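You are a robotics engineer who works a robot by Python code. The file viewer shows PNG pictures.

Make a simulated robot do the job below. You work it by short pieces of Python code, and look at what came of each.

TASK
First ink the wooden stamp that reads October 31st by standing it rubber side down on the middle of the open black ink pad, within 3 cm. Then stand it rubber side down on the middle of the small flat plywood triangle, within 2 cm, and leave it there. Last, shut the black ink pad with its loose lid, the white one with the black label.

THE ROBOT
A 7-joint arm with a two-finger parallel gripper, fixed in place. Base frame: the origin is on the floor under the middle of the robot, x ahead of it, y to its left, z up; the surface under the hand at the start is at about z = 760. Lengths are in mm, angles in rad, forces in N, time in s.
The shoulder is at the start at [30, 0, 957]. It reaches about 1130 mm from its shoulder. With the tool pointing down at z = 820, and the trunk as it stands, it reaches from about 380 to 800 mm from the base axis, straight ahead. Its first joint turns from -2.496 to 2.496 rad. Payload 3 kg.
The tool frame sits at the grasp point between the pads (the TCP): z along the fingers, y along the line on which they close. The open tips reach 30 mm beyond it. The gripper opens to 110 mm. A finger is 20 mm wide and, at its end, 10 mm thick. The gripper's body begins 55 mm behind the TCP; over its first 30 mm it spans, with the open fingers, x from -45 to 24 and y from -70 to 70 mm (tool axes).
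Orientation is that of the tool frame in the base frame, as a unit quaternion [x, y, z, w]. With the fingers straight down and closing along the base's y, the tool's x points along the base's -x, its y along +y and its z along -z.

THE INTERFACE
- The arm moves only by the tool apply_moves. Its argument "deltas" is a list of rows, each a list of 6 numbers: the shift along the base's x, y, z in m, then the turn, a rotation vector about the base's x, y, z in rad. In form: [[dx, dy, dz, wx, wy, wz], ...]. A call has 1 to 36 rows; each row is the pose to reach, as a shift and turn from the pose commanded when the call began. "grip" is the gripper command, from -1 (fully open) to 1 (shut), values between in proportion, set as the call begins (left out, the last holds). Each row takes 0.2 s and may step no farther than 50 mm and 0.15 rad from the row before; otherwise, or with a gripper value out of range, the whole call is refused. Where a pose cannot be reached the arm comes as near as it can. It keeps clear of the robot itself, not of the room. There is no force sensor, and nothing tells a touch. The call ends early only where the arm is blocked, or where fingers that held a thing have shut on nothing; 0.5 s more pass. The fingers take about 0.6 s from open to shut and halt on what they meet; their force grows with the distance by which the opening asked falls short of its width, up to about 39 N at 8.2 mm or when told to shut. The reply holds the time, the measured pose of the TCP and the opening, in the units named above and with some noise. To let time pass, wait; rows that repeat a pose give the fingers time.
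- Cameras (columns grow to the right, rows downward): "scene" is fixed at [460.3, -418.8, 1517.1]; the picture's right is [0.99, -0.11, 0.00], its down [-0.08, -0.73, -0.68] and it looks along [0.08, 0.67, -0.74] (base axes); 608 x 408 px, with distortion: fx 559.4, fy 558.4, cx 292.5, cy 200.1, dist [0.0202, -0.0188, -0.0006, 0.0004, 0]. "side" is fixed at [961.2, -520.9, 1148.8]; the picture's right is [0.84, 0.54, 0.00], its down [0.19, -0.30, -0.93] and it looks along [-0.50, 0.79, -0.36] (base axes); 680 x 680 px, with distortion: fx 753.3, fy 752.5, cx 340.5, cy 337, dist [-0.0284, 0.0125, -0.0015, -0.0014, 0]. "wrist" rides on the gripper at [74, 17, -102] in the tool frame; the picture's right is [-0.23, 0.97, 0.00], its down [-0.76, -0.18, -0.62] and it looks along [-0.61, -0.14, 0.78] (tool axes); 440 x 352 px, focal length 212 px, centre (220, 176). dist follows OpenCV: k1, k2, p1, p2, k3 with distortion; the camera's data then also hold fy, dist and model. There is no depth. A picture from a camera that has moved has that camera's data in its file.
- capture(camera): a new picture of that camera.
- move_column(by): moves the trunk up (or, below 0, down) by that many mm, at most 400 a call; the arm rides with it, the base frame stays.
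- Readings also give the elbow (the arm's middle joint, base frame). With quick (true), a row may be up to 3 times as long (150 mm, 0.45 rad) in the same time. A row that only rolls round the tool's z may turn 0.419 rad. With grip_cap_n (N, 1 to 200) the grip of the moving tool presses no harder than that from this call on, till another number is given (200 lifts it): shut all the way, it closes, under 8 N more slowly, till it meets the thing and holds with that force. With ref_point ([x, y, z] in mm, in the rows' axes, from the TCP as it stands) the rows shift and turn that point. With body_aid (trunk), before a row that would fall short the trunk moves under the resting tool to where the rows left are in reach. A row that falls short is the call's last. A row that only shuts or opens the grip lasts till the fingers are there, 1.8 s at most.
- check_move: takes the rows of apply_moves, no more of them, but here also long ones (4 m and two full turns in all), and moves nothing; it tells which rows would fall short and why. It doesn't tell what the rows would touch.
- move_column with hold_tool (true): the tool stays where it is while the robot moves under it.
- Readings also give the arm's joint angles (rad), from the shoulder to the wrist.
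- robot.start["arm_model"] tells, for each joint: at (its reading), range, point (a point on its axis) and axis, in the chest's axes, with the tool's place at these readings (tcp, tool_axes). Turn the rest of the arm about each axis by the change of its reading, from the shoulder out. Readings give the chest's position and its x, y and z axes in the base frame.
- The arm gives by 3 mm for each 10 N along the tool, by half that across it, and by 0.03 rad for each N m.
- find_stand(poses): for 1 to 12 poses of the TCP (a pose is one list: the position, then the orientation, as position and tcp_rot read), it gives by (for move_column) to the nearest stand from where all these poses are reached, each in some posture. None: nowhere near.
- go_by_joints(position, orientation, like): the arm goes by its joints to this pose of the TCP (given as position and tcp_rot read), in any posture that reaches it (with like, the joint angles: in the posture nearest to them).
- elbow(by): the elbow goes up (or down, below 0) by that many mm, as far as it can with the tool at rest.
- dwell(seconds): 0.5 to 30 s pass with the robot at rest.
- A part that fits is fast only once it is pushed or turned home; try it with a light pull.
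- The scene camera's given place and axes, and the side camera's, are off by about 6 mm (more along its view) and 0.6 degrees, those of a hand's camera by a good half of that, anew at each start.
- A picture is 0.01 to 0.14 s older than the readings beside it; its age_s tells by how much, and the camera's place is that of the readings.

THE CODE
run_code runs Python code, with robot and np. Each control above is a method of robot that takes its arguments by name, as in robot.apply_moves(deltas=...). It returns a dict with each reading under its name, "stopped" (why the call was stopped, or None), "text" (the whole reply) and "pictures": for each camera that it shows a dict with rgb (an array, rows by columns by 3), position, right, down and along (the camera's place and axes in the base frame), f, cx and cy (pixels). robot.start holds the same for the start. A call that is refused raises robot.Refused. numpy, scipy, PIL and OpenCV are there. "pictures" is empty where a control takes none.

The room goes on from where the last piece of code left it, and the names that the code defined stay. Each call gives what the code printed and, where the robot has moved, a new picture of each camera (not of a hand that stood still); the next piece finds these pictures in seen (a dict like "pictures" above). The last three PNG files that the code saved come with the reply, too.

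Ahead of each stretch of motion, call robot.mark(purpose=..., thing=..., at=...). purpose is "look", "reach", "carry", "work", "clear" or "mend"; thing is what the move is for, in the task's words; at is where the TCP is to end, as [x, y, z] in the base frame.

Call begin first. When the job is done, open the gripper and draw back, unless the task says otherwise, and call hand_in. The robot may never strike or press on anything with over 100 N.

Request:
begin()

```text
The code runs in /workdir/runs/start0.
time_s: 0.0
position: [670.4, 91.7, 1038.7]
tcp_rot: [0.0, 1.0, -0.001, -0.001]
width: 109.6
joint angles: [-0.112, 0.283, -0.023, 0.23, 0.03, 0.457, 0.141]
elbow: [451.6, 61.6, 1371.7]
trunk travel left (down, up): [-336.0, 154.0]
chest position: [0.1, -0.6, 1040.8]
chest axes: [[1.0, -0.0002, -0.0007], [0.0002, 1.0, 0.0], [0.0007, 0.0, 1.0]]
at 0 s; pictures: scene, wrist, side
```

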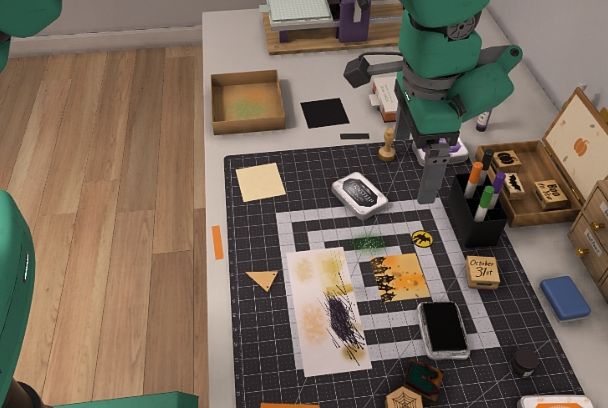

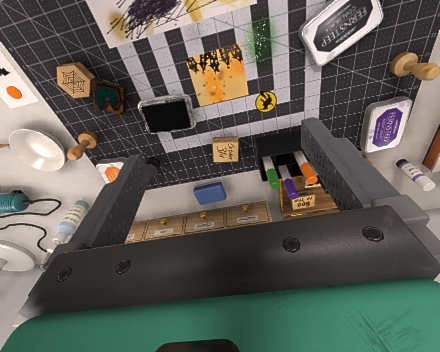

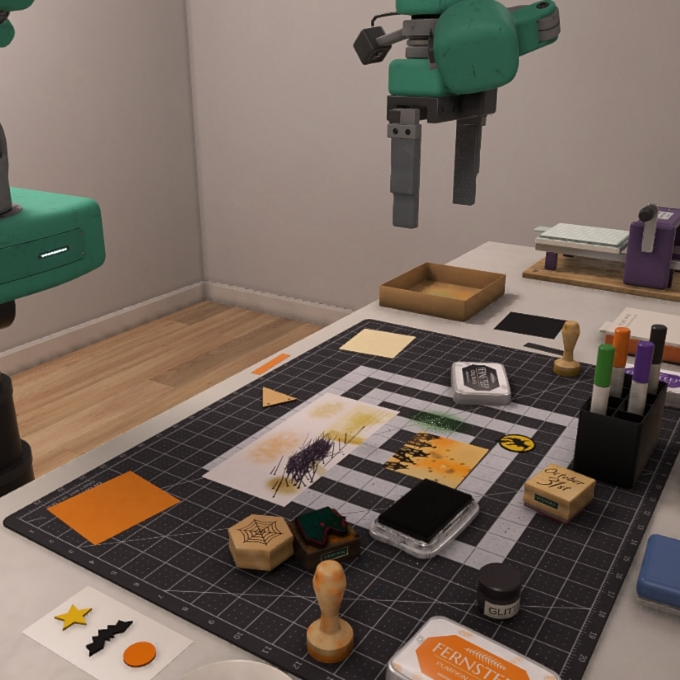

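```python
import cv2, json
from PIL import Image
S=robot.start
print(S.keys())
for k,v in S['pictures'].items():
    print(k,{a:(b if a!='rgb' else b.shape) for a,b in v.items()})
print(S['arm_model'])
def crop(p,box,s,name):
    im=Image.fromarray(np.asarray(p['rgb']).astype(np.uint8)).crop(box)
    im=im.resize((im.width*s,im.height*s),Image.BICUBIC); im.save(name)
P0=S['pictures']
crop(P0['scene'],(220,130,560,400),4,'a.png')
crop(P0['side'],(340,330,680,600),4,'b.png')
crop(P0['wrist'],(0,0,440,250),3,'c.png')
```

```text
dict_keys(['stopped', 'text', 'time_s', 'position', 'tcp_rot', 'width', 'joint angles', 'elbow', 'trunk travel left (down, up)', 'chest position', 'chest axes', 'pictures', 'arm_model'])
scene {'position': array([ 460.3, -418.8, 1517.1]), 'right': array([ 0.9937, -0.1116,  0.    ]), 'down': array([-0.0821, -0.731 , -0.6774]), 'along': array([ 0.0756,  0.6732, -0.7356]), 'f': 559.4, 'cx': 292.5, 'cy': 200.1, 'fy': 558.4, 'dist': array([ 0.0202, -0.0188, -0.0006,  0.0004,  0.    ]), 'model': 'radial', 'age_s': 0.033, 'rgb': (408, 608, 3)}
wrist {'position': array([ 596.3,  109.2, 1140.6]), 'right': array([ 2.290e-01,  9.735e-01, -4.000e-04]), 'down': array([ 0.762 , -0.1791,  0.6222]), 'along': array([ 0.6057, -0.1428, -0.7828]), 'f': 211.8, 'cx': 220.0, 'cy': 176.0, 'age_s': 0.041, 'rgb': (352, 440, 3)}
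side {'position': array([ 961.2, -520.9, 1148.8]), 'right': array([0.8431, 0.5377, 0.    ]), 'down': array([ 0.1935, -0.3035, -0.933 ]), 'along': array([-0.5016,  0.7866, -0.3599]), 'f': 753.3, 'cx': 340.5, 'cy': 337.0, 'fy': 752.5, 'dist': array([-0.0284,  0.0125, -0.0015, -0.0014,  0.    ]), 'model': 'radial', 'age_s': 0.045, 'rgb': (680, 680, 3)}
{'at': [-0.1124, 0.28222, -0.02234, 0.23021, 0.03002, 0.45797, 0.14067], 'range': [[-2.46091, 2.46091], [-0.41888, 0.64577], [-0.62832, 0.62832], [-0.29671, 0.64577], [-2.86234, 2.86234], [-0.68068, 0.68068], [-3.00197, 3.00197]], 'point': [[29.3, 0.0, -83.5], [87.3, 6.6, 131.5], [194.2, 20.3, 226.9], [449.7, 60.9, 329.9], [519.6, 70.7, 315.8], [669.1, 91.8, 195.2], [669.1, 91.8, 135.2]], 'axis': [[0.0007, 0.0, -1.0], [-0.3366, 2.9811, -0.0002], [1.3175, 0.1487, -1.4973], [-0.5814, 3.9557, -0.1188], [0.9712, 0.1369, -0.195], [-0.4188, 2.9706, -0.0007], [0.0005, -0.0002, -1.0]], 'slides': [False, False, False, False, False, False, False], 'tcp': [669.2, 91.8, 0.2], 'tool_axes': [[-1.0, 0.0006, -0.0005], [0.0006, 1.0, -0.0002], [0.0005, -0.0002, -1.0]]}
at 0 s; pictures: a.png, b.png, c.png
```

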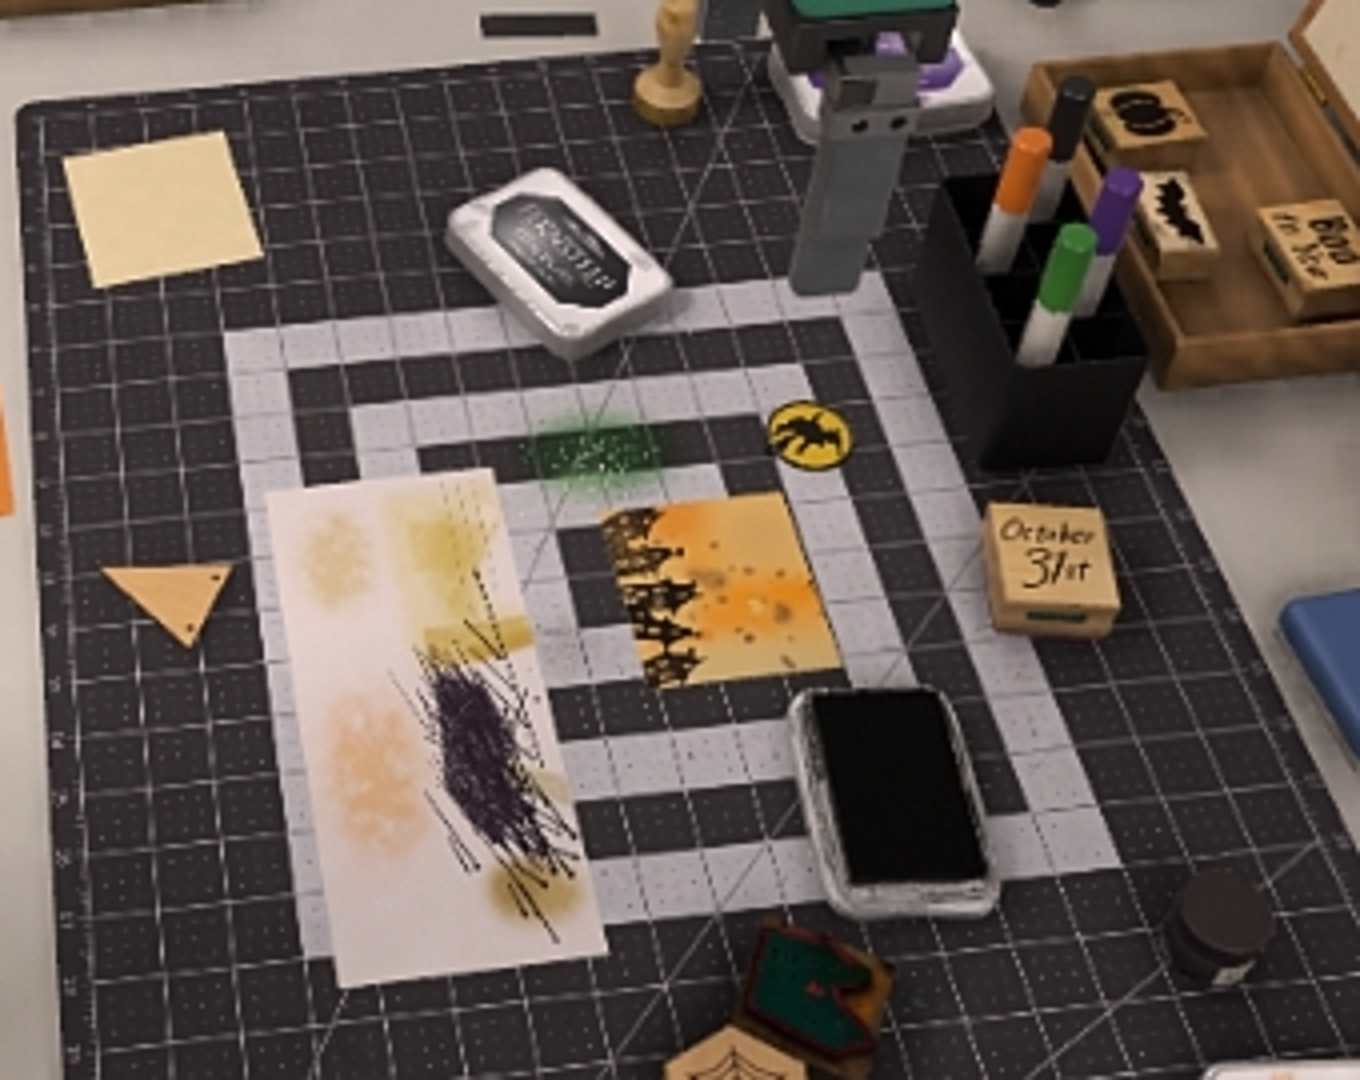

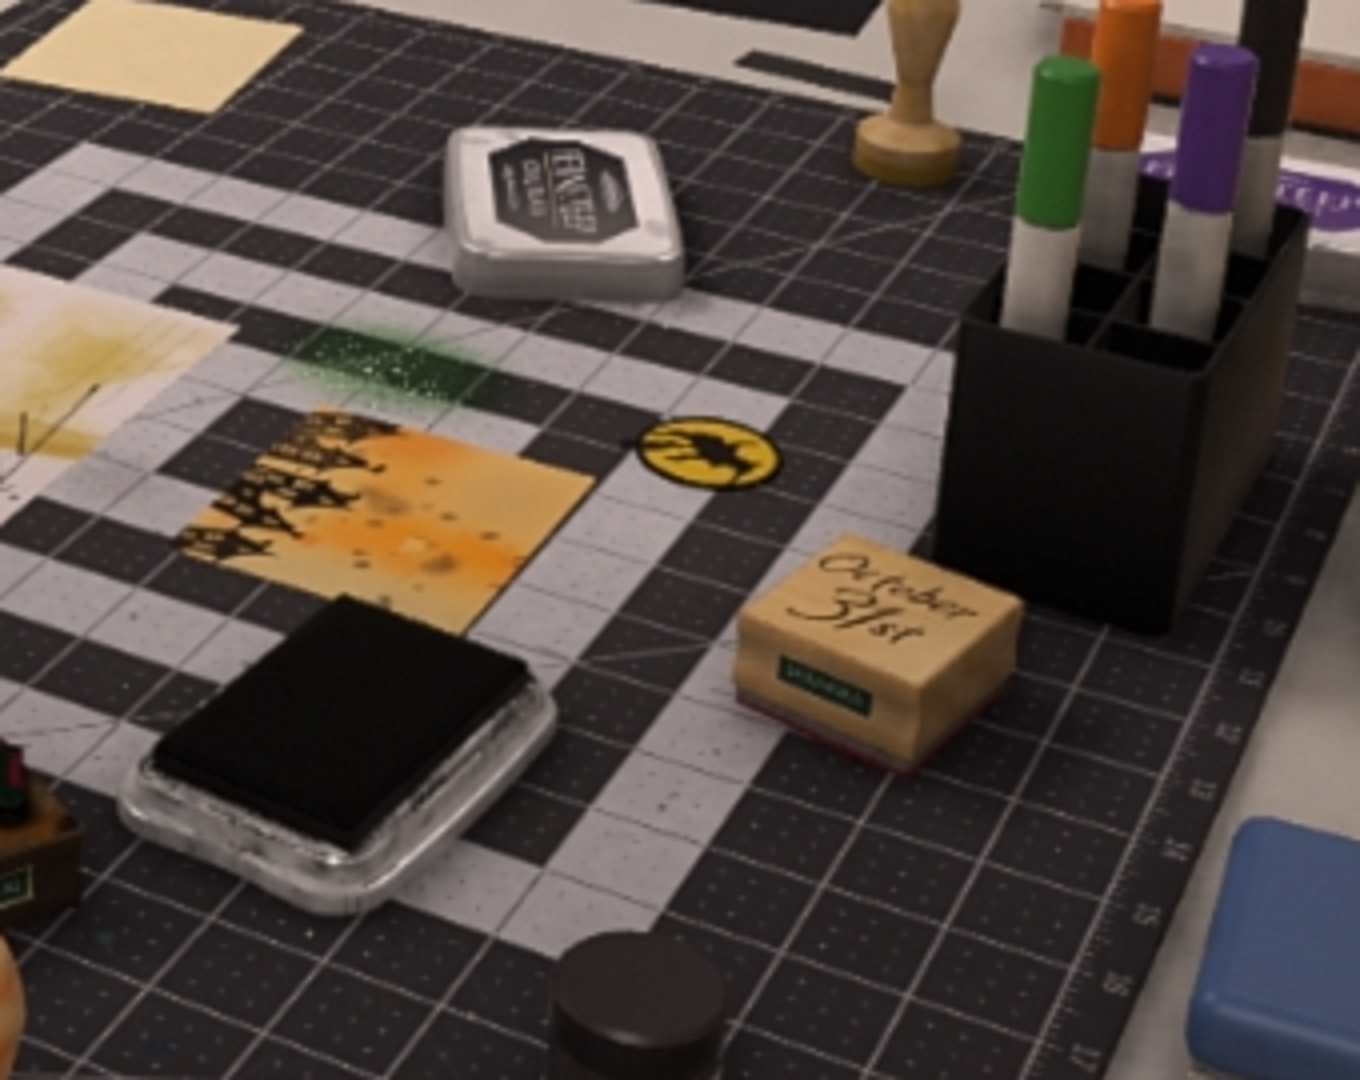

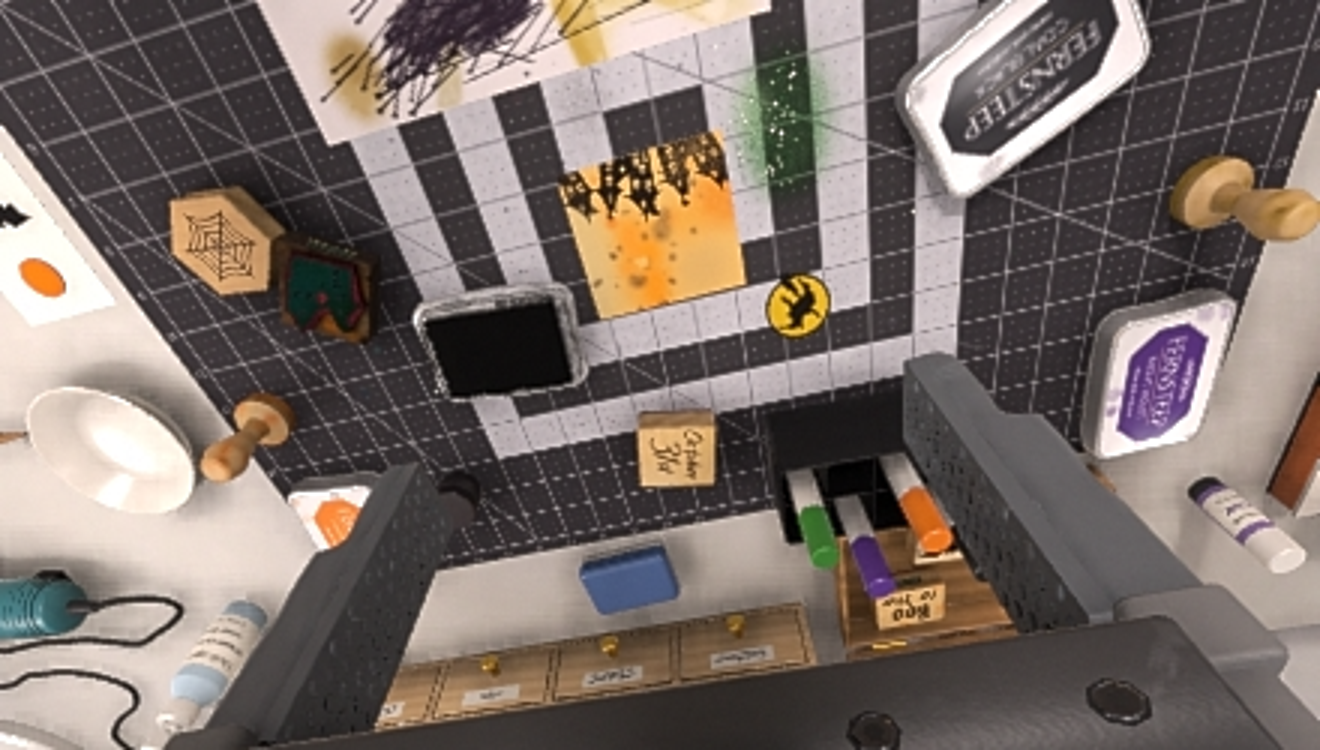

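```python
from scipy.spatial.transform import Rotation as Rot
from scipy.optimize import least_squares
def avgcap(cam,n=6):
    ps=[robot.capture(camera=cam)['pictures'][cam] for i in range(n)]
    p=dict(ps[-1]); p['rgb']=np.mean([q['rgb'].astype(float) for q in ps],0)
    for k in ['position','right','down','along']: p[k]=np.mean([q[k] for q in ps],0)
    return p
A0={c:avgcap(c) for c in ['scene','side','wrist']}
def KD(p):
    return np.array([[p['f'],0,p['cx']],[0,p.get('fy',p['f']),p['cy']],[0,0,1.]]), np.array(p.get('dist',np.zeros(5)),float)
def RM(p):
    R=np.array([p['right'],p['down'],p['along']],float); u,s,vt=np.linalg.svd(R); return u@vt
def proj(p,X):
    X=np.atleast_2d(np.array(X,float)); K,D=KD(p)
    Xc=(X-p['position'])@RM(p).T
    return cv2.projectPoints(Xc,np.zeros(3),np.zeros(3),K,D)[0].reshape(-1,2)
def ray(p,uv):
    K,D=KD(p); n=cv2.undistortPoints(np.array(uv,float).reshape(-1,1,2),K,D).reshape(-1,2)
    d=np.c_[n,np.ones(len(n))]@RM(p); return d/np.linalg.norm(d,axis=1,keepdims=True)
def onz(p,uv,z):
    d=ray(p,uv); t=(z-p['position'][2])/d[:,2]; return p['position']+d*t[:,None]
def tri(obs):
    A=np.zeros((3,3));b=np.zeros(3)
    for p,uv in obs:
        d=ray(p,uv)[0];M=np.eye(3)-np.outer(d,d);A+=M;b+=M@p['position']
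    X=np.linalg.solve(A,b); return X,[np.round(proj(p,X)[0]-uv,1) for p,uv in obs]
def ortho(p,z,x0,x1,y0,y1,s):
    # picture: right=+x, up=+y
    xs=np.arange(x0,x1,1/s); ys=np.arange(y1,y0,-1/s)
    X,Y=np.meshgrid(xs,ys); P=np.c_[X.ravel(),Y.ravel(),np.full(X.size,z)]
    Xc=(P-p['position'])@RM(p).T; K,D=KD(p)
    x=Xc[:,0]/Xc[:,2];y=Xc[:,1]/Xc[:,2];r2=x*x+y*y
    k=1+D[0]*r2+D[1]*r2*r2
    xd=x*k+2*D[2]*x*y+D[3]*(r2+2*x*x); yd=y*k+D[2]*(r2+2*y*y)+2*D[3]*x*y
    u=(K[0,0]*xd+K[0,2]).reshape(X.shape).astype(np.float32); v=(K[1,1]*yd+K[1,2]).reshape(X.shape).astype(np.float32)
    return np.clip(cv2.remap(p['rgb'].astype(np.float32),u,v,cv2.INTER_CUBIC),0,255).astype(np.uint8)
sc=lambda u,v:np.array([220+(u+.5)/4-.5,130+(v+.5)/4-.5])
sd=lambda u,v:np.array([340+(u+.5)/4-.5,330+(v+.5)/4-.5])
wr=lambda u,v:np.array([(u+.5)/3-.5,(v+.5)/3-.5])
pts={'card_far_right':(sc(780,492),sd(595,477),wr(745,285)),
'card_farleft':(sc(601,512),sd(318,406),wr(720,130)),
'paper_far_right':(sc(491,467),sd(238,327),wr(770,12)),
'white_near_right':(sc(1121,866),None,wr(499,459)),
'sticker':(sc(810,435),sd(709,453),wr(798,306)),
'stampFL':(sc(988,505),sd(848,535),wr(714,424)),
'stampFR':(sc(1102,506),sd(1024,602),wr(714,485)),
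'stampNR':(sc(1119,603),sd(919,685),wr(639,486)),
'stampNL':(sc(998,600),sd(738,612),wr(639,427)),
'padNR':(sc(986,880),sd(353,838),wr(447,397)),
'padFL':(sc(812,691),sd(342,595),wr(555,304)),
}
for k,v in pts.items():
    obs=[(A0[c],uv) for c,uv in zip(['scene','side','wrist'],v) if uv is not None]
    X,r=tri(obs); print(k,X.round(1),r)
for c in ['scene','side','wrist']:
    Image.fromarray(ortho(A0[c],762,380,900,-150,450,2)).save(c+'_o.png')
```

```text
card_far_right [725.6 128.6 764.8] [array([-1.7, -0.5]), array([-0.5,  1. ]), array([-0.1,  1.8])]
card_farleft [647.7 127.3 764.2] [array([-2.4, -0.5]), array([-0. ,  0.5]), array([-0.3,  3. ])]
paper_far_right [606.9 157.3 763.7] [array([-2.1, -1. ]), array([-0.2,  0.7]), array([-0.8,  3.3])]
white_near_right [804.7 -55.4 764. ] [array([-2. ,  0.8]), array([0.5, 1.4])]
sticker [745.7 157.4 764.3] [array([-2.1, -0.4]), array([-0.3,  1. ]), array([-0.2,  2.1])]
stampFL [799.4  96.1 787. ] [array([-1.8, -0.2]), array([-0.9,  1.5]), array([0.2, 1.8])]
stampFR [843.3  87.9 788.8] [array([-1.9,  0.5]), array([0.5, 0.5]), array([0.2, 1.4])]
stampNR [832.6  39.9 790.3] [array([-1.7,  0.9]), array([-1. ,  0.4]), array([0.8, 1.7])]
stampNL [789.2  50.  787.7] [array([-1.1, -0.2]), array([-1.1,  1.1]), array([0.3, 1.3])]
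padNR [747.9 -61.8 780.5] [array([-2. , -0.3]), array([-3.7,  1.3]), array([1.3, 2.5])]
padFL [706.7  21.7 780.3] [array([-2.2,  0. ]), array([-0.2,  0.5]), array([0.3, 2.1])]
at 0 s; pictures: scene_o.png, side_o.png, wrist_o.png
```

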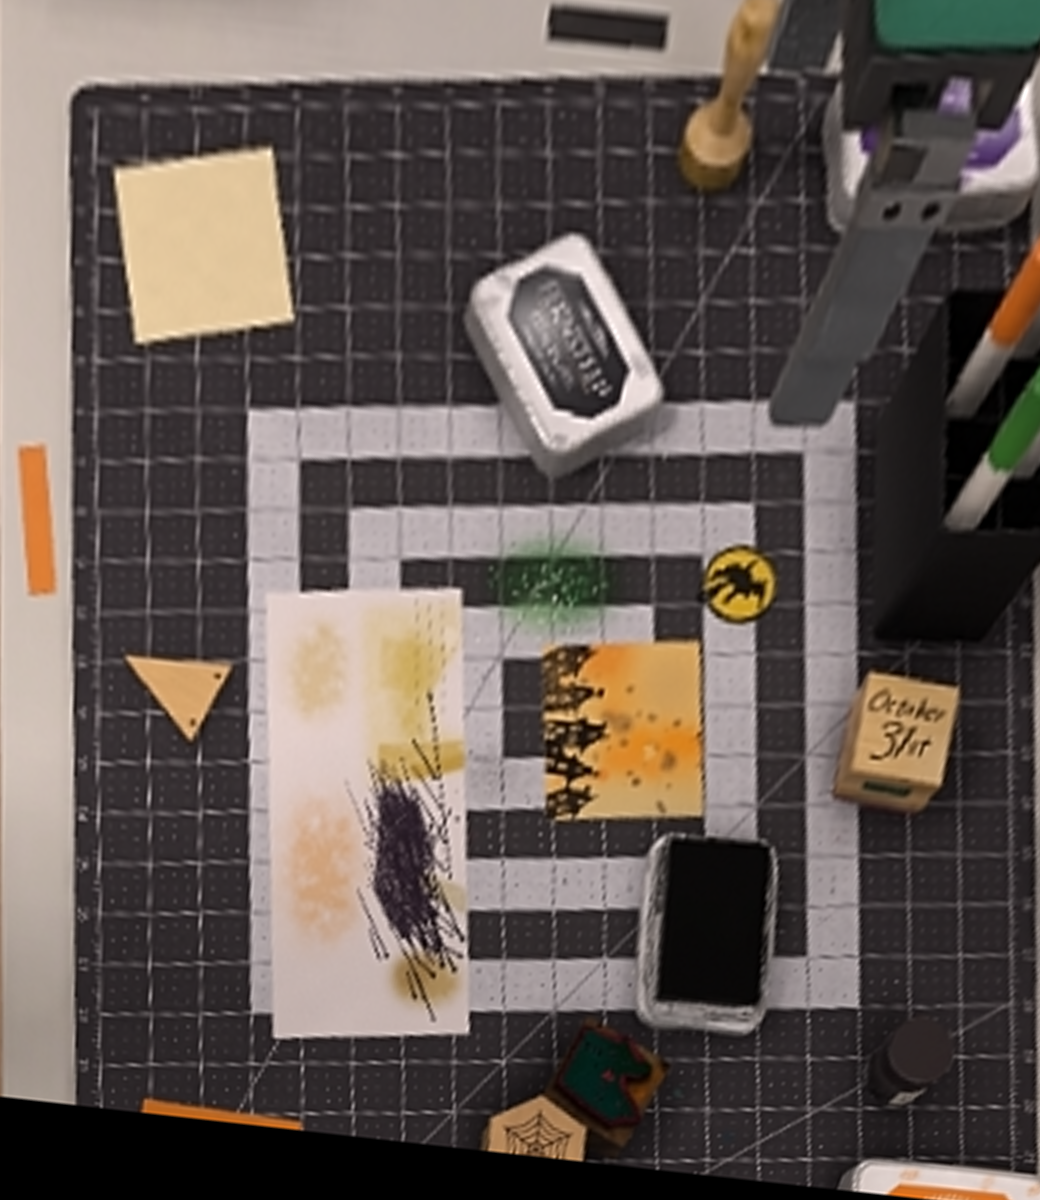

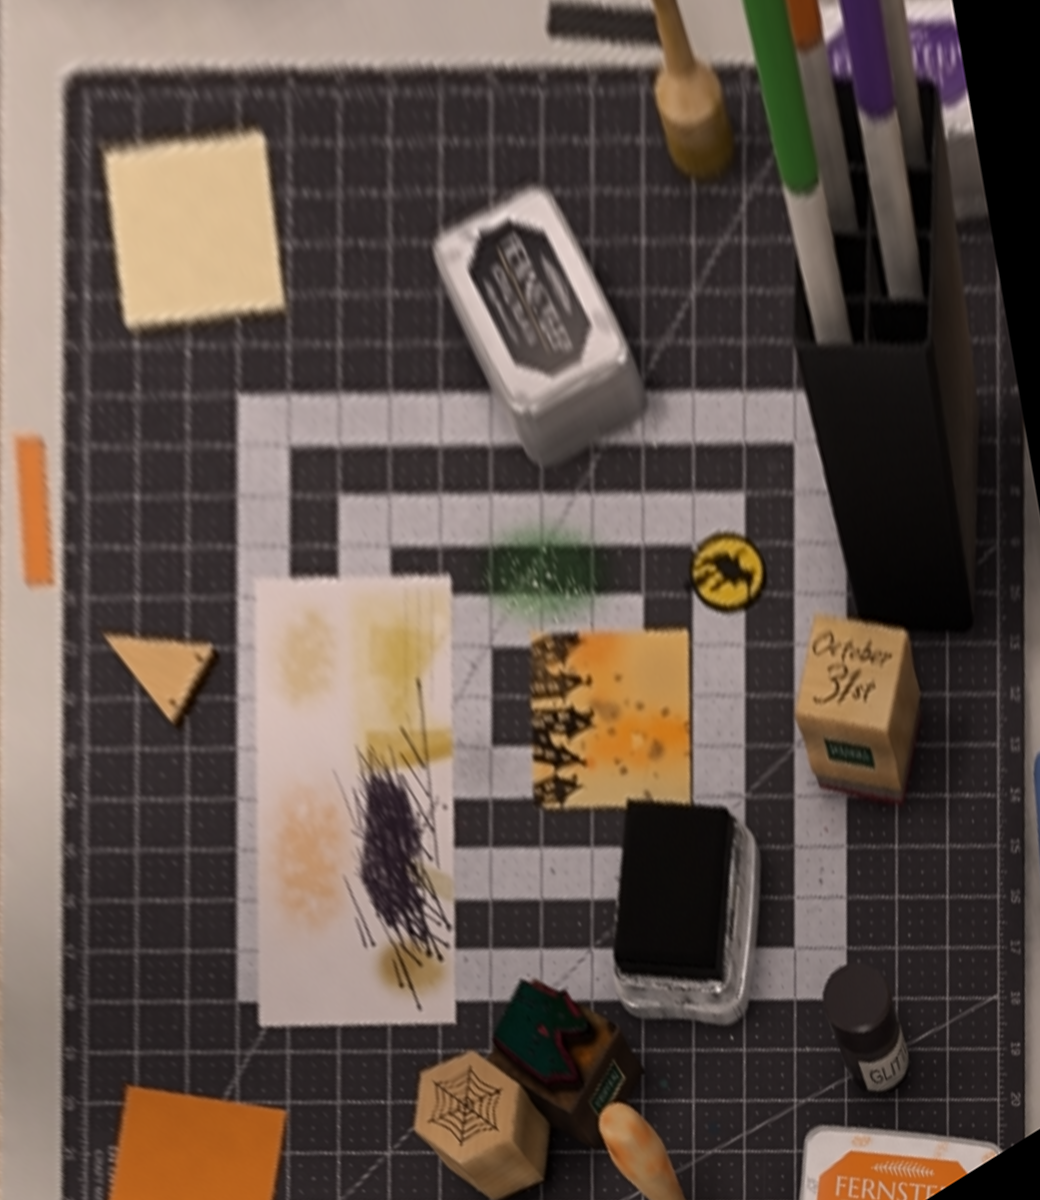

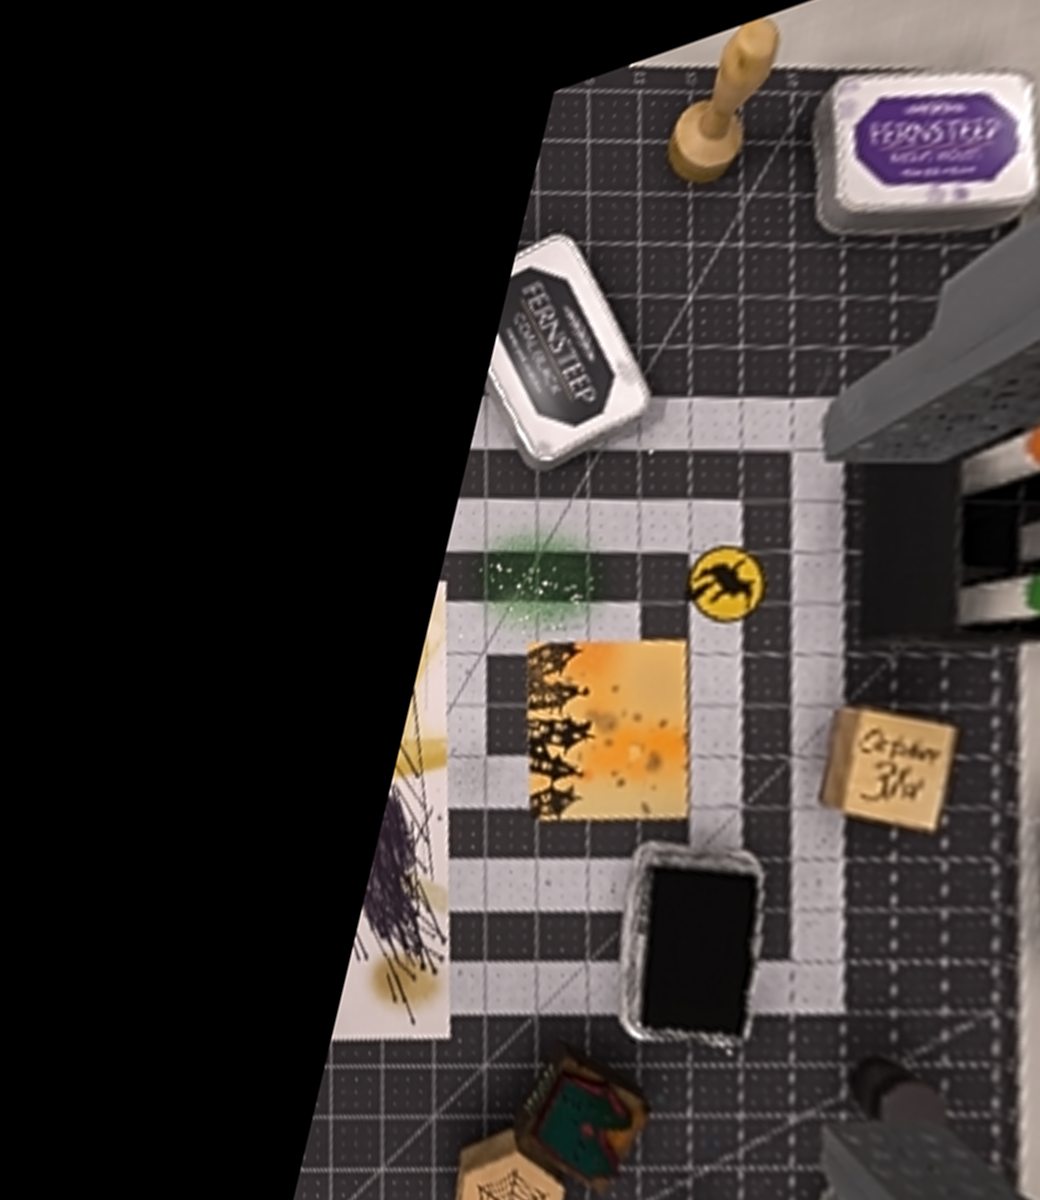

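```python
G=25.4
def synth(x0,x1,y0,y1,s,c):
    ss=s*2
    xs=x0+(np.arange(int(round((x1-x0)*ss)))-0.5)/ss; ys=y1-(np.arange(int(round((y1-y0)*ss)))-0.5)/ss
    X,Y=np.meshgrid((xs-c[0])/G,(ys-c[1])/G)
    d=np.maximum(abs(X),abs(Y)); white=(d<6)&(np.floor(d)%2==1)
    im=np.where(white,175.,52.)
    line=(abs(X-np.round(X))*G<0.35)|(abs(Y-np.round(Y))*G<0.35)
    im[line&(d>6.02)]=150; im[line&(d<=6.02)]=115
    return cv2.resize(im.astype(np.float32),None,fx=.5,fy=.5,interpolation=cv2.INTER_AREA)
MC=np.array([651.5,97.5,763.0])
def adj(p,d):
    q=dict(p); R=RM(p)@Rot.from_rotvec(d[3:6]).as_matrix().T
    q['right'],q['down'],q['along']=R; q['position']=p['position']+d[:3]; return q
def matches(p,c,search=9,thr=0.75,blur=0.8):
    s=2; x0,x1,y0,y1=390,920,-240,440
    o=cv2.cvtColor(ortho(p,c[2],x0,x1,y0,y1,s),cv2.COLOR_RGB2GRAY).astype(np.float32)
    t=cv2.GaussianBlur(synth(x0,x1,y0,y1,s,c),(0,0),blur*s)
    o=cv2.GaussianBlur(o,(0,0),1.0)
    out=[];h=22;sr=int(search*s)
    for i in range(-8,9):
        for j in range(-11,12):
            X=c[0]+i*G;Y=c[1]+j*G
            Xc=(np.array([X,Y,c[2]])-p['position'])@RM(p).T
            if Xc[2]<20: continue
            uv=proj(p,[X,Y,c[2]])[0]
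            H,W=p['rgb'].shape[:2]
            if not(8<uv[0]<W-8 and 8<uv[1]<H-8): continue
            u=int(round((X-x0)*s));v=int(round((y1-Y)*s))
            T=t[v-h:v+h+1,u-h:u+h+1]; O=o[v-h-sr:v+h+sr+1,u-h-sr:u+h+sr+1]
            r=cv2.matchTemplate(O,T,cv2.TM_CCOEFF_NORMED); _,m,_,(a,b)=cv2.minMaxLoc(r)
            if m<thr or a in(0,2*sr) or b in(0,2*sr): continue
            da=.5*(r[b,a-1]-r[b,a+1])/(r[b,a-1]-2*m+r[b,a+1]); db=.5*(r[b-1,a]-r[b+1,a])/(r[b-1,a]-2*m+r[b+1,a])
            Xo=[X+(a+da-sr)/s,Y-(b+db-sr)/s,c[2]]
            out.append((X,Y,c[2],*proj(p,Xo)[0],m))
    return np.array(out)
def register(p,c,d0=np.zeros(6),searches=(9,3,2),verbose=True):
    d=np.array(d0,float)
    for sr in searches:
        m=matches(adj(p,d),c,sr)
        f=lambda d:np.r_[(proj(adj(p,d),m[:,:3])-m[:,3:5]).ravel(),d[:3]/6*.2,d[3:]/.01*.2]
        r=least_squares(f,d,loss='cauchy',f_scale=.3,x_scale=[1,1,1,.002,.002,.002]); d=r.x
        res=np.linalg.norm(r.fun[:-6].reshape(-1,2),axis=1)
    if verbose: print(len(m),'med res',np.median(res).round(3),'d',d[:3].round(2),np.degrees(d[3:]).round(3))
    return adj(p,d),d,m[res<.6]
C0={};M0={}
for c,d0 in [('scene',[-5,0,0,0,0,0]),('side',[0,-4,0,0,0,0]),('wrist',[2,0,0,0,0,0])]:
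    C0[c],d,M0[c]=register(A0[c],MC,d0)
for k,v in pts.items():
    obs=[(C0[c],uv) for c,uv in zip(['scene','side','wrist'],v) if uv is not None]
    X,r=tri(obs); print(k,X.round(1),r)
crop(A0['side'],(370,80,510,240),7,'a.png')
crop(A0['scene'],(385,90,475,215),8,'b.png')
```

```text
167 med res 0.175 d [-1.91 -1.8   6.39] [ 0.08   0.521 -0.348]
175 med res 0.202 d [ 1.26 -6.32 -0.91] [ 0.129  0.146 -0.084]
103 med res 0.26 d [-0.16 -1.25 -3.85] [ 0.153 -0.621  0.063]
card_far_right [725.3 129.1 764. ] [array([ 0.3, -0.1]), array([-0.,  0.]), array([-0.1, -0.3])]
card_farleft [647.1 127.9 763.5] [array([-0.2,  0.2]), array([ 0.8, -0.3]), array([-0.2, -0.2])]
paper_far_right [606.4 157.9 763.3] [array([ 0.2, -0. ]), array([0.6, 0. ]), array([-0.3, -0.8])]
white_near_right [804.4 -54.7 762.7] [array([ 0.3, -0.1]), array([-0.1, -0.2])]
sticker [745.5 157.7 763.6] [array([-0.2,  0. ]), array([0.1, 0. ]), array([-0. ,  0.1])]
stampFL [799.3  96.5 785.8] [array([ 0. , -0.2]), array([-0.6,  0.4]), array([0.1, 0.2])]
stampFR [843.5  88.2 787.4] [array([-0.1,  0.4]), array([ 0.7, -0.6]), array([-0. , -0.1])]
stampNR [832.7  40.2 788.6] [array([0.3, 0.8]), array([-0.7, -0.7]), array([0.5, 0.1])]
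stampNL [789.   50.5 786.2] [array([ 0.8, -0.2]), array([-0.6, -0. ]), array([ 0.1, -0.4])]
padNR [747.4 -61.3 777.9] [array([ 0.4, -0.3]), array([-2.3,  0.4]), array([0.6, 0.4])]
padFL [706.1  22.4 778.7] [array([0. , 0.3]), array([ 0.8, -0.4]), array([-0.1, -0.3])]
at 0 s; pictures: a.png, b.png
```

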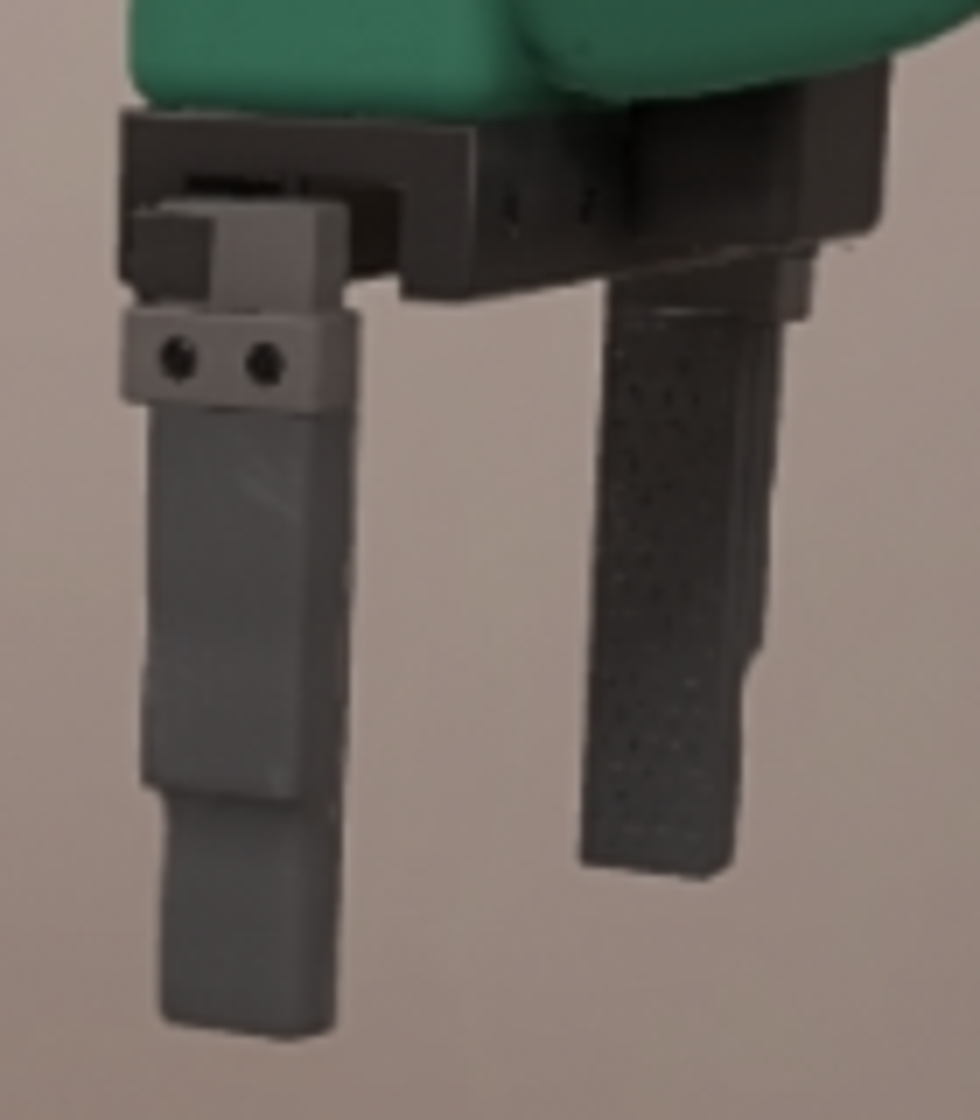

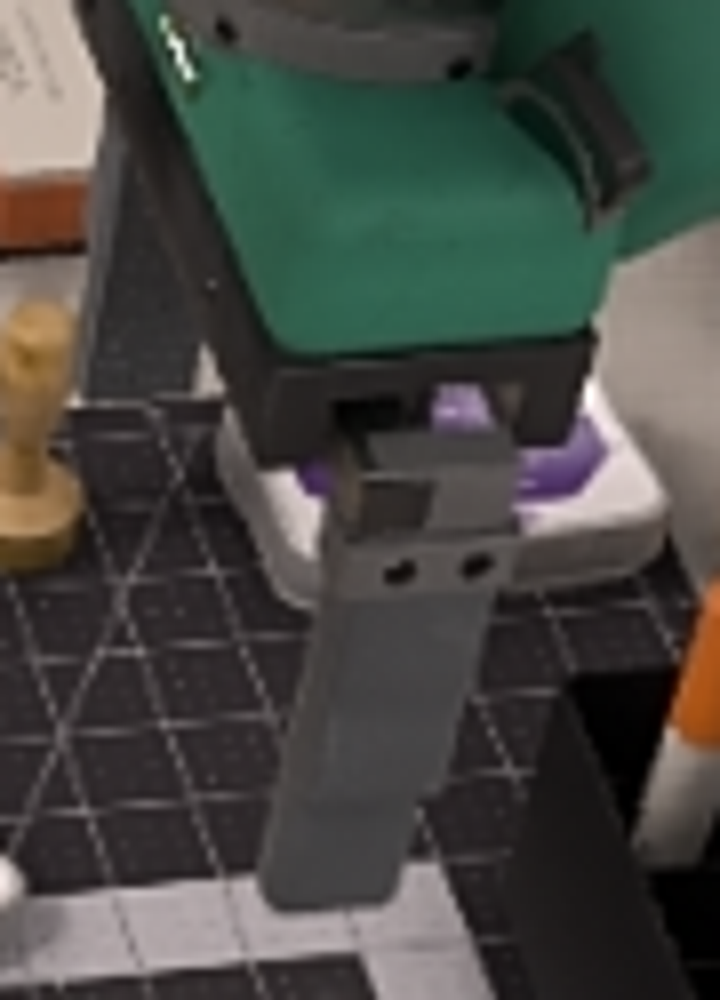

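```python
def overlay(p,box,s,polys,name=None,gain=1.0,gamma=1.0):
    im=np.clip(255*(np.clip(p['rgb'].astype(float)*gain,0,255)/255)**gamma,0,255).astype(np.uint8)[box[1]:box[3],box[0]:box[2]]
    im=np.ascontiguousarray(cv2.resize(im,None,fx=s,fy=s,interpolation=cv2.INTER_CUBIC))
    cols=[(255,0,0),(0,255,0),(0,255,255),(255,255,0),(255,0,255)]
    for n,P in enumerate(polys):
        col=cols[n%5]
        if isinstance(P,tuple): P,col=P[0],cols[P[1]]
        uv=(proj(p,P)-np.array(box[:2])+.5)*s-.5
        cv2.polylines(im,[np.round(uv*16).astype(np.int32)],False,col,1,cv2.LINE_AA,4)
    if name: Image.fromarray(im).save(name)
    return im
def fingers(pos,q,w):
    R=Rot.from_quat(q).as_matrix();out=[]
    for sg in(-1,1):
        a=sg*w/2;b=sg*(w/2+10)
        base=np.array([[-10,a],[10,a],[10,b],[-10,b],[-10,a]])
        out.append((np.c_[base,np.full(5,30.)]@R.T+pos,0))
        for c in base[:4]: out.append((np.array([[*c,30],[*c,0]])@R.T+pos,0))
    return out
def state(n=8):
    rs=[robot.capture(camera='wrist') for i in range(n)]
    return rs
r=robot.capture(camera='wrist');print(r.keys(),r['text'])
F=fingers(np.array(S['position']),S['tcp_rot'],S['width'])
overlay(C0['side'],(380,160,490,240),10,F,'a.png',gamma=.7)
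overlay(C0['scene'],(385,130,475,215),10,F,'b.png',gamma=.7)
overlay(A0['wrist'],(80,90,400,250),4,F,'c.png',gamma=.7);
```

```text
dict_keys(['stopped', 'text', 'taken', 'pictures']) taken
at 0 s; pictures: a.png, b.png, c.png
```

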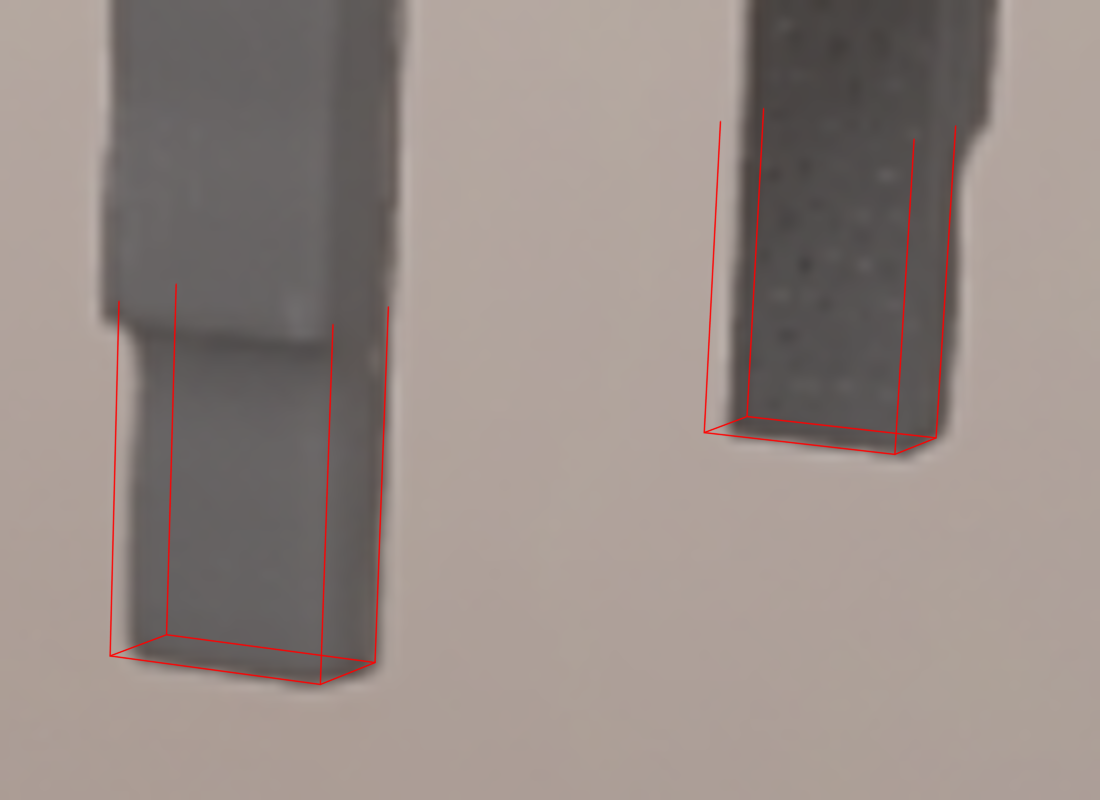

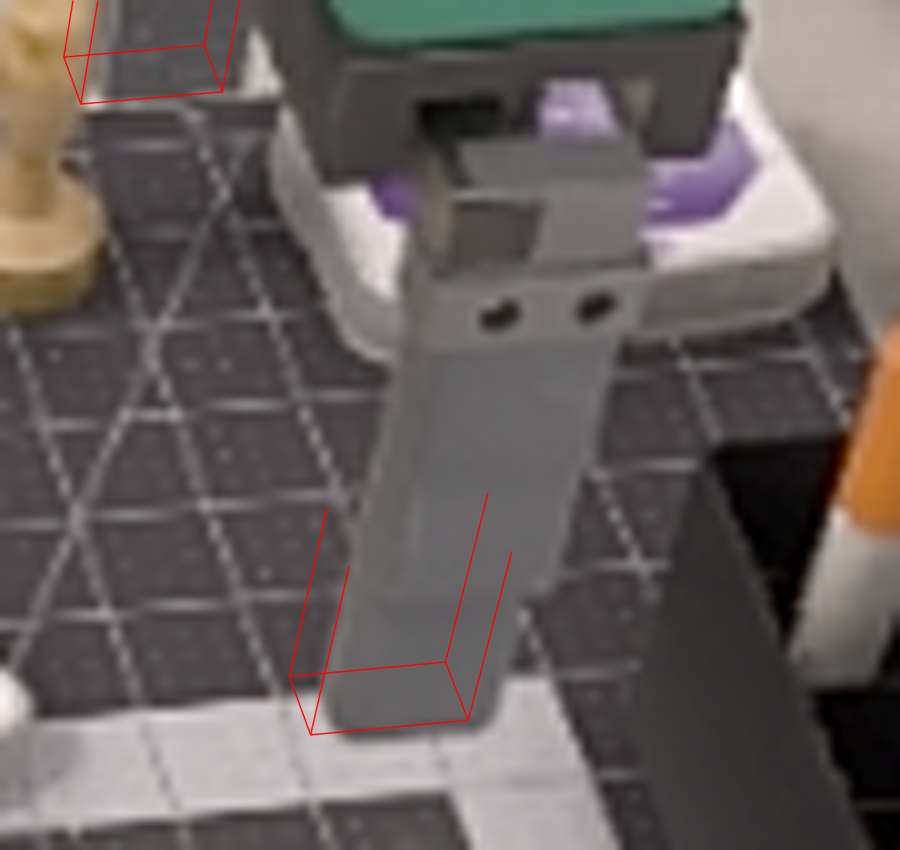

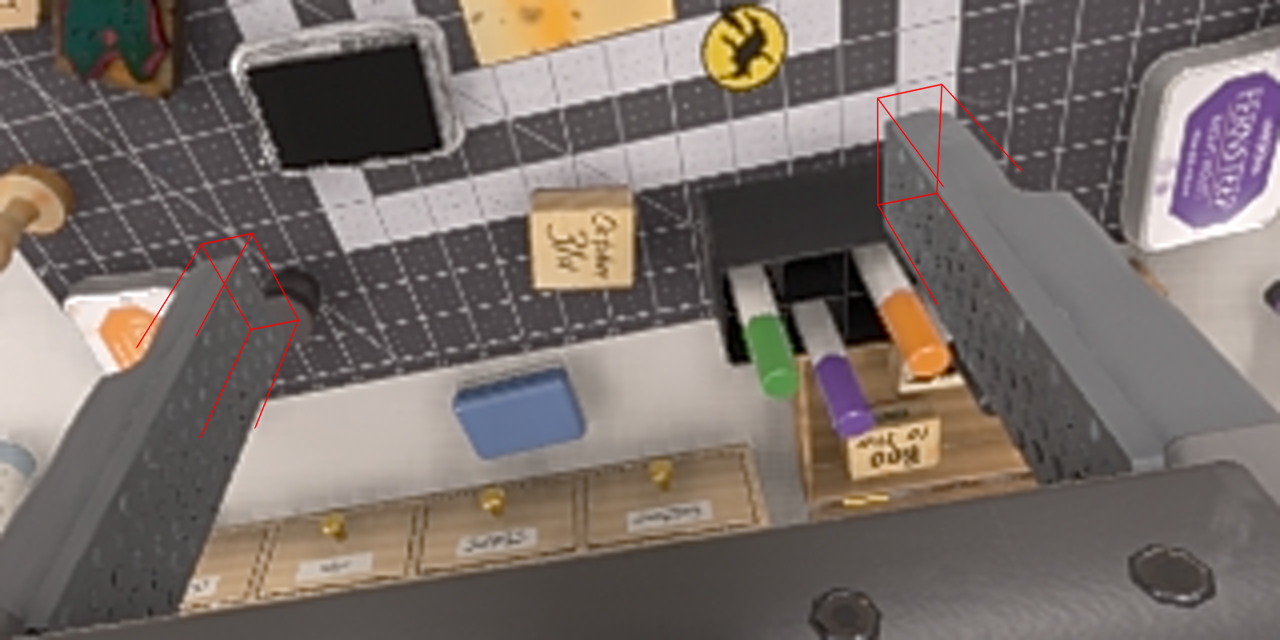

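```python
sh=np.array([-3,2,-0.8]); MC=MC+sh
for c in C0: C0[c]['position']=C0[c]['position']+sh; M0[c][:,:3]+=sh
def T3(a,b,c):
    obs=[(C0[k],np.array(uv)) for k,uv in zip(['scene','side','wrist'],(a,b,c)) if uv is not None]
    X,r=tri(obs); return X.round(1),r
print('green',T3(sc(1076,237),sd(1068,70),wr(825,556)))
print('purple',T3(sc(1124,180),sd(1225,57),wr(880,586)))
print('orange',T3(sc(1031,139),None,wr(936,538)))
print('holder NL top',T3(sc(1017,368),sd(963,320),wr(778,470)))
print('holder NR top',T3(sc(1146,356),sd(1200,380),wr(790,542)))
print('holder bottom',onz(C0['scene'],[sc(981,467),sc(1106,461)],762.2))
s2=lambda u,v:np.array([370+(u+.5)/7-.5,80+(v+.5)/7-.5]); c2=lambda u,v:np.array([385+(u+.5)/8-.5,90+(v+.5)/8-.5])
print('housing top -x',T3(c2(278,368),s2(122,110),None)[0]-S['position'])
print('housing top +x',T3(c2(594,340),s2(474,128),None)[0]-S['position'])
print('housing bot +x',T3(c2(578,445),s2(468,302),None)[0]-S['position'])
print('bulge',T3((515,53),(549,20),None),T3((515,53),(549,20),None)[0]-S['position'])
def Q(yaw,tilt=0): # yaw deg about z from fingers-down closing along y
    return (Rot.from_euler('z',yaw,degrees=True)*Rot.from_euler('y',-tilt,degrees=True)*Rot.from_quat([0,1,0,0]))
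poses=[[813,71,800,*Q(-12).as_quat()],[813,71,870,*Q(-12).as_quat()],[722,-17,815,*Q(-5).as_quat()],[468,106,803,*Q(-5).as_quat()],[468,106,870,*Q(-5).as_quat()],[655,267,796,*Q(-60).as_quat()],[722,-17,800,*Q(-95).as_quat()],[722,-17,920,*Q(-95).as_quat()]]
print(robot.find_stand(poses=[[float(a) for a in p] for p in poses])['text'])
crop(A0['scene'],(400,60,608,330),5,'a.png')
crop(A0['side'],(330,0,600,240),4,'b.png')
```

```text
green (array([822.4, 143.8, 892.8]), [array([ 0.2, -0.1]), array([-0.4,  0.2]), array([0.1, 0.1])])
purple (array([851.4, 171.1, 892.9]), [array([-0.1,  0.2]), array([-0.4,  0.3]), array([0.3, 0.4])])
orange (array([823.3, 198.6, 892.8]), [array([-0.1,  0.1]), array([0.1, 0.1])])
holder NL top (array([808.7, 130.9, 830.8]), [array([-0.1,  0.2]), array([-0.7,  0.3]), array([0.4, 0.5])])
holder NR top (array([863.3, 131.5, 830.3]), [array([ 0.3, -0.1]), array([ 0.1, -0.2]), array([-0.1, -0.3])])
holder bottom [[810.3147443  134.08550587 762.2       ]
 [864.01757736 130.64168278 762.2       ]]
housing top -x [-23.1 -55.3  73.9]
housing top +x [ 22.  -55.   73.4]
housing bot +x [ 23.  -56.5  54.8]
bulge (array([ 760.1,   91.6, 1170.9]), [array([-1.4,  1.6]), array([ 2. , -2.3])]) [ 8.970e+01 -1.000e-01  1.322e+02]
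by: None
at 0 s; pictures: scene, wrist, side, a.png, b.png
```

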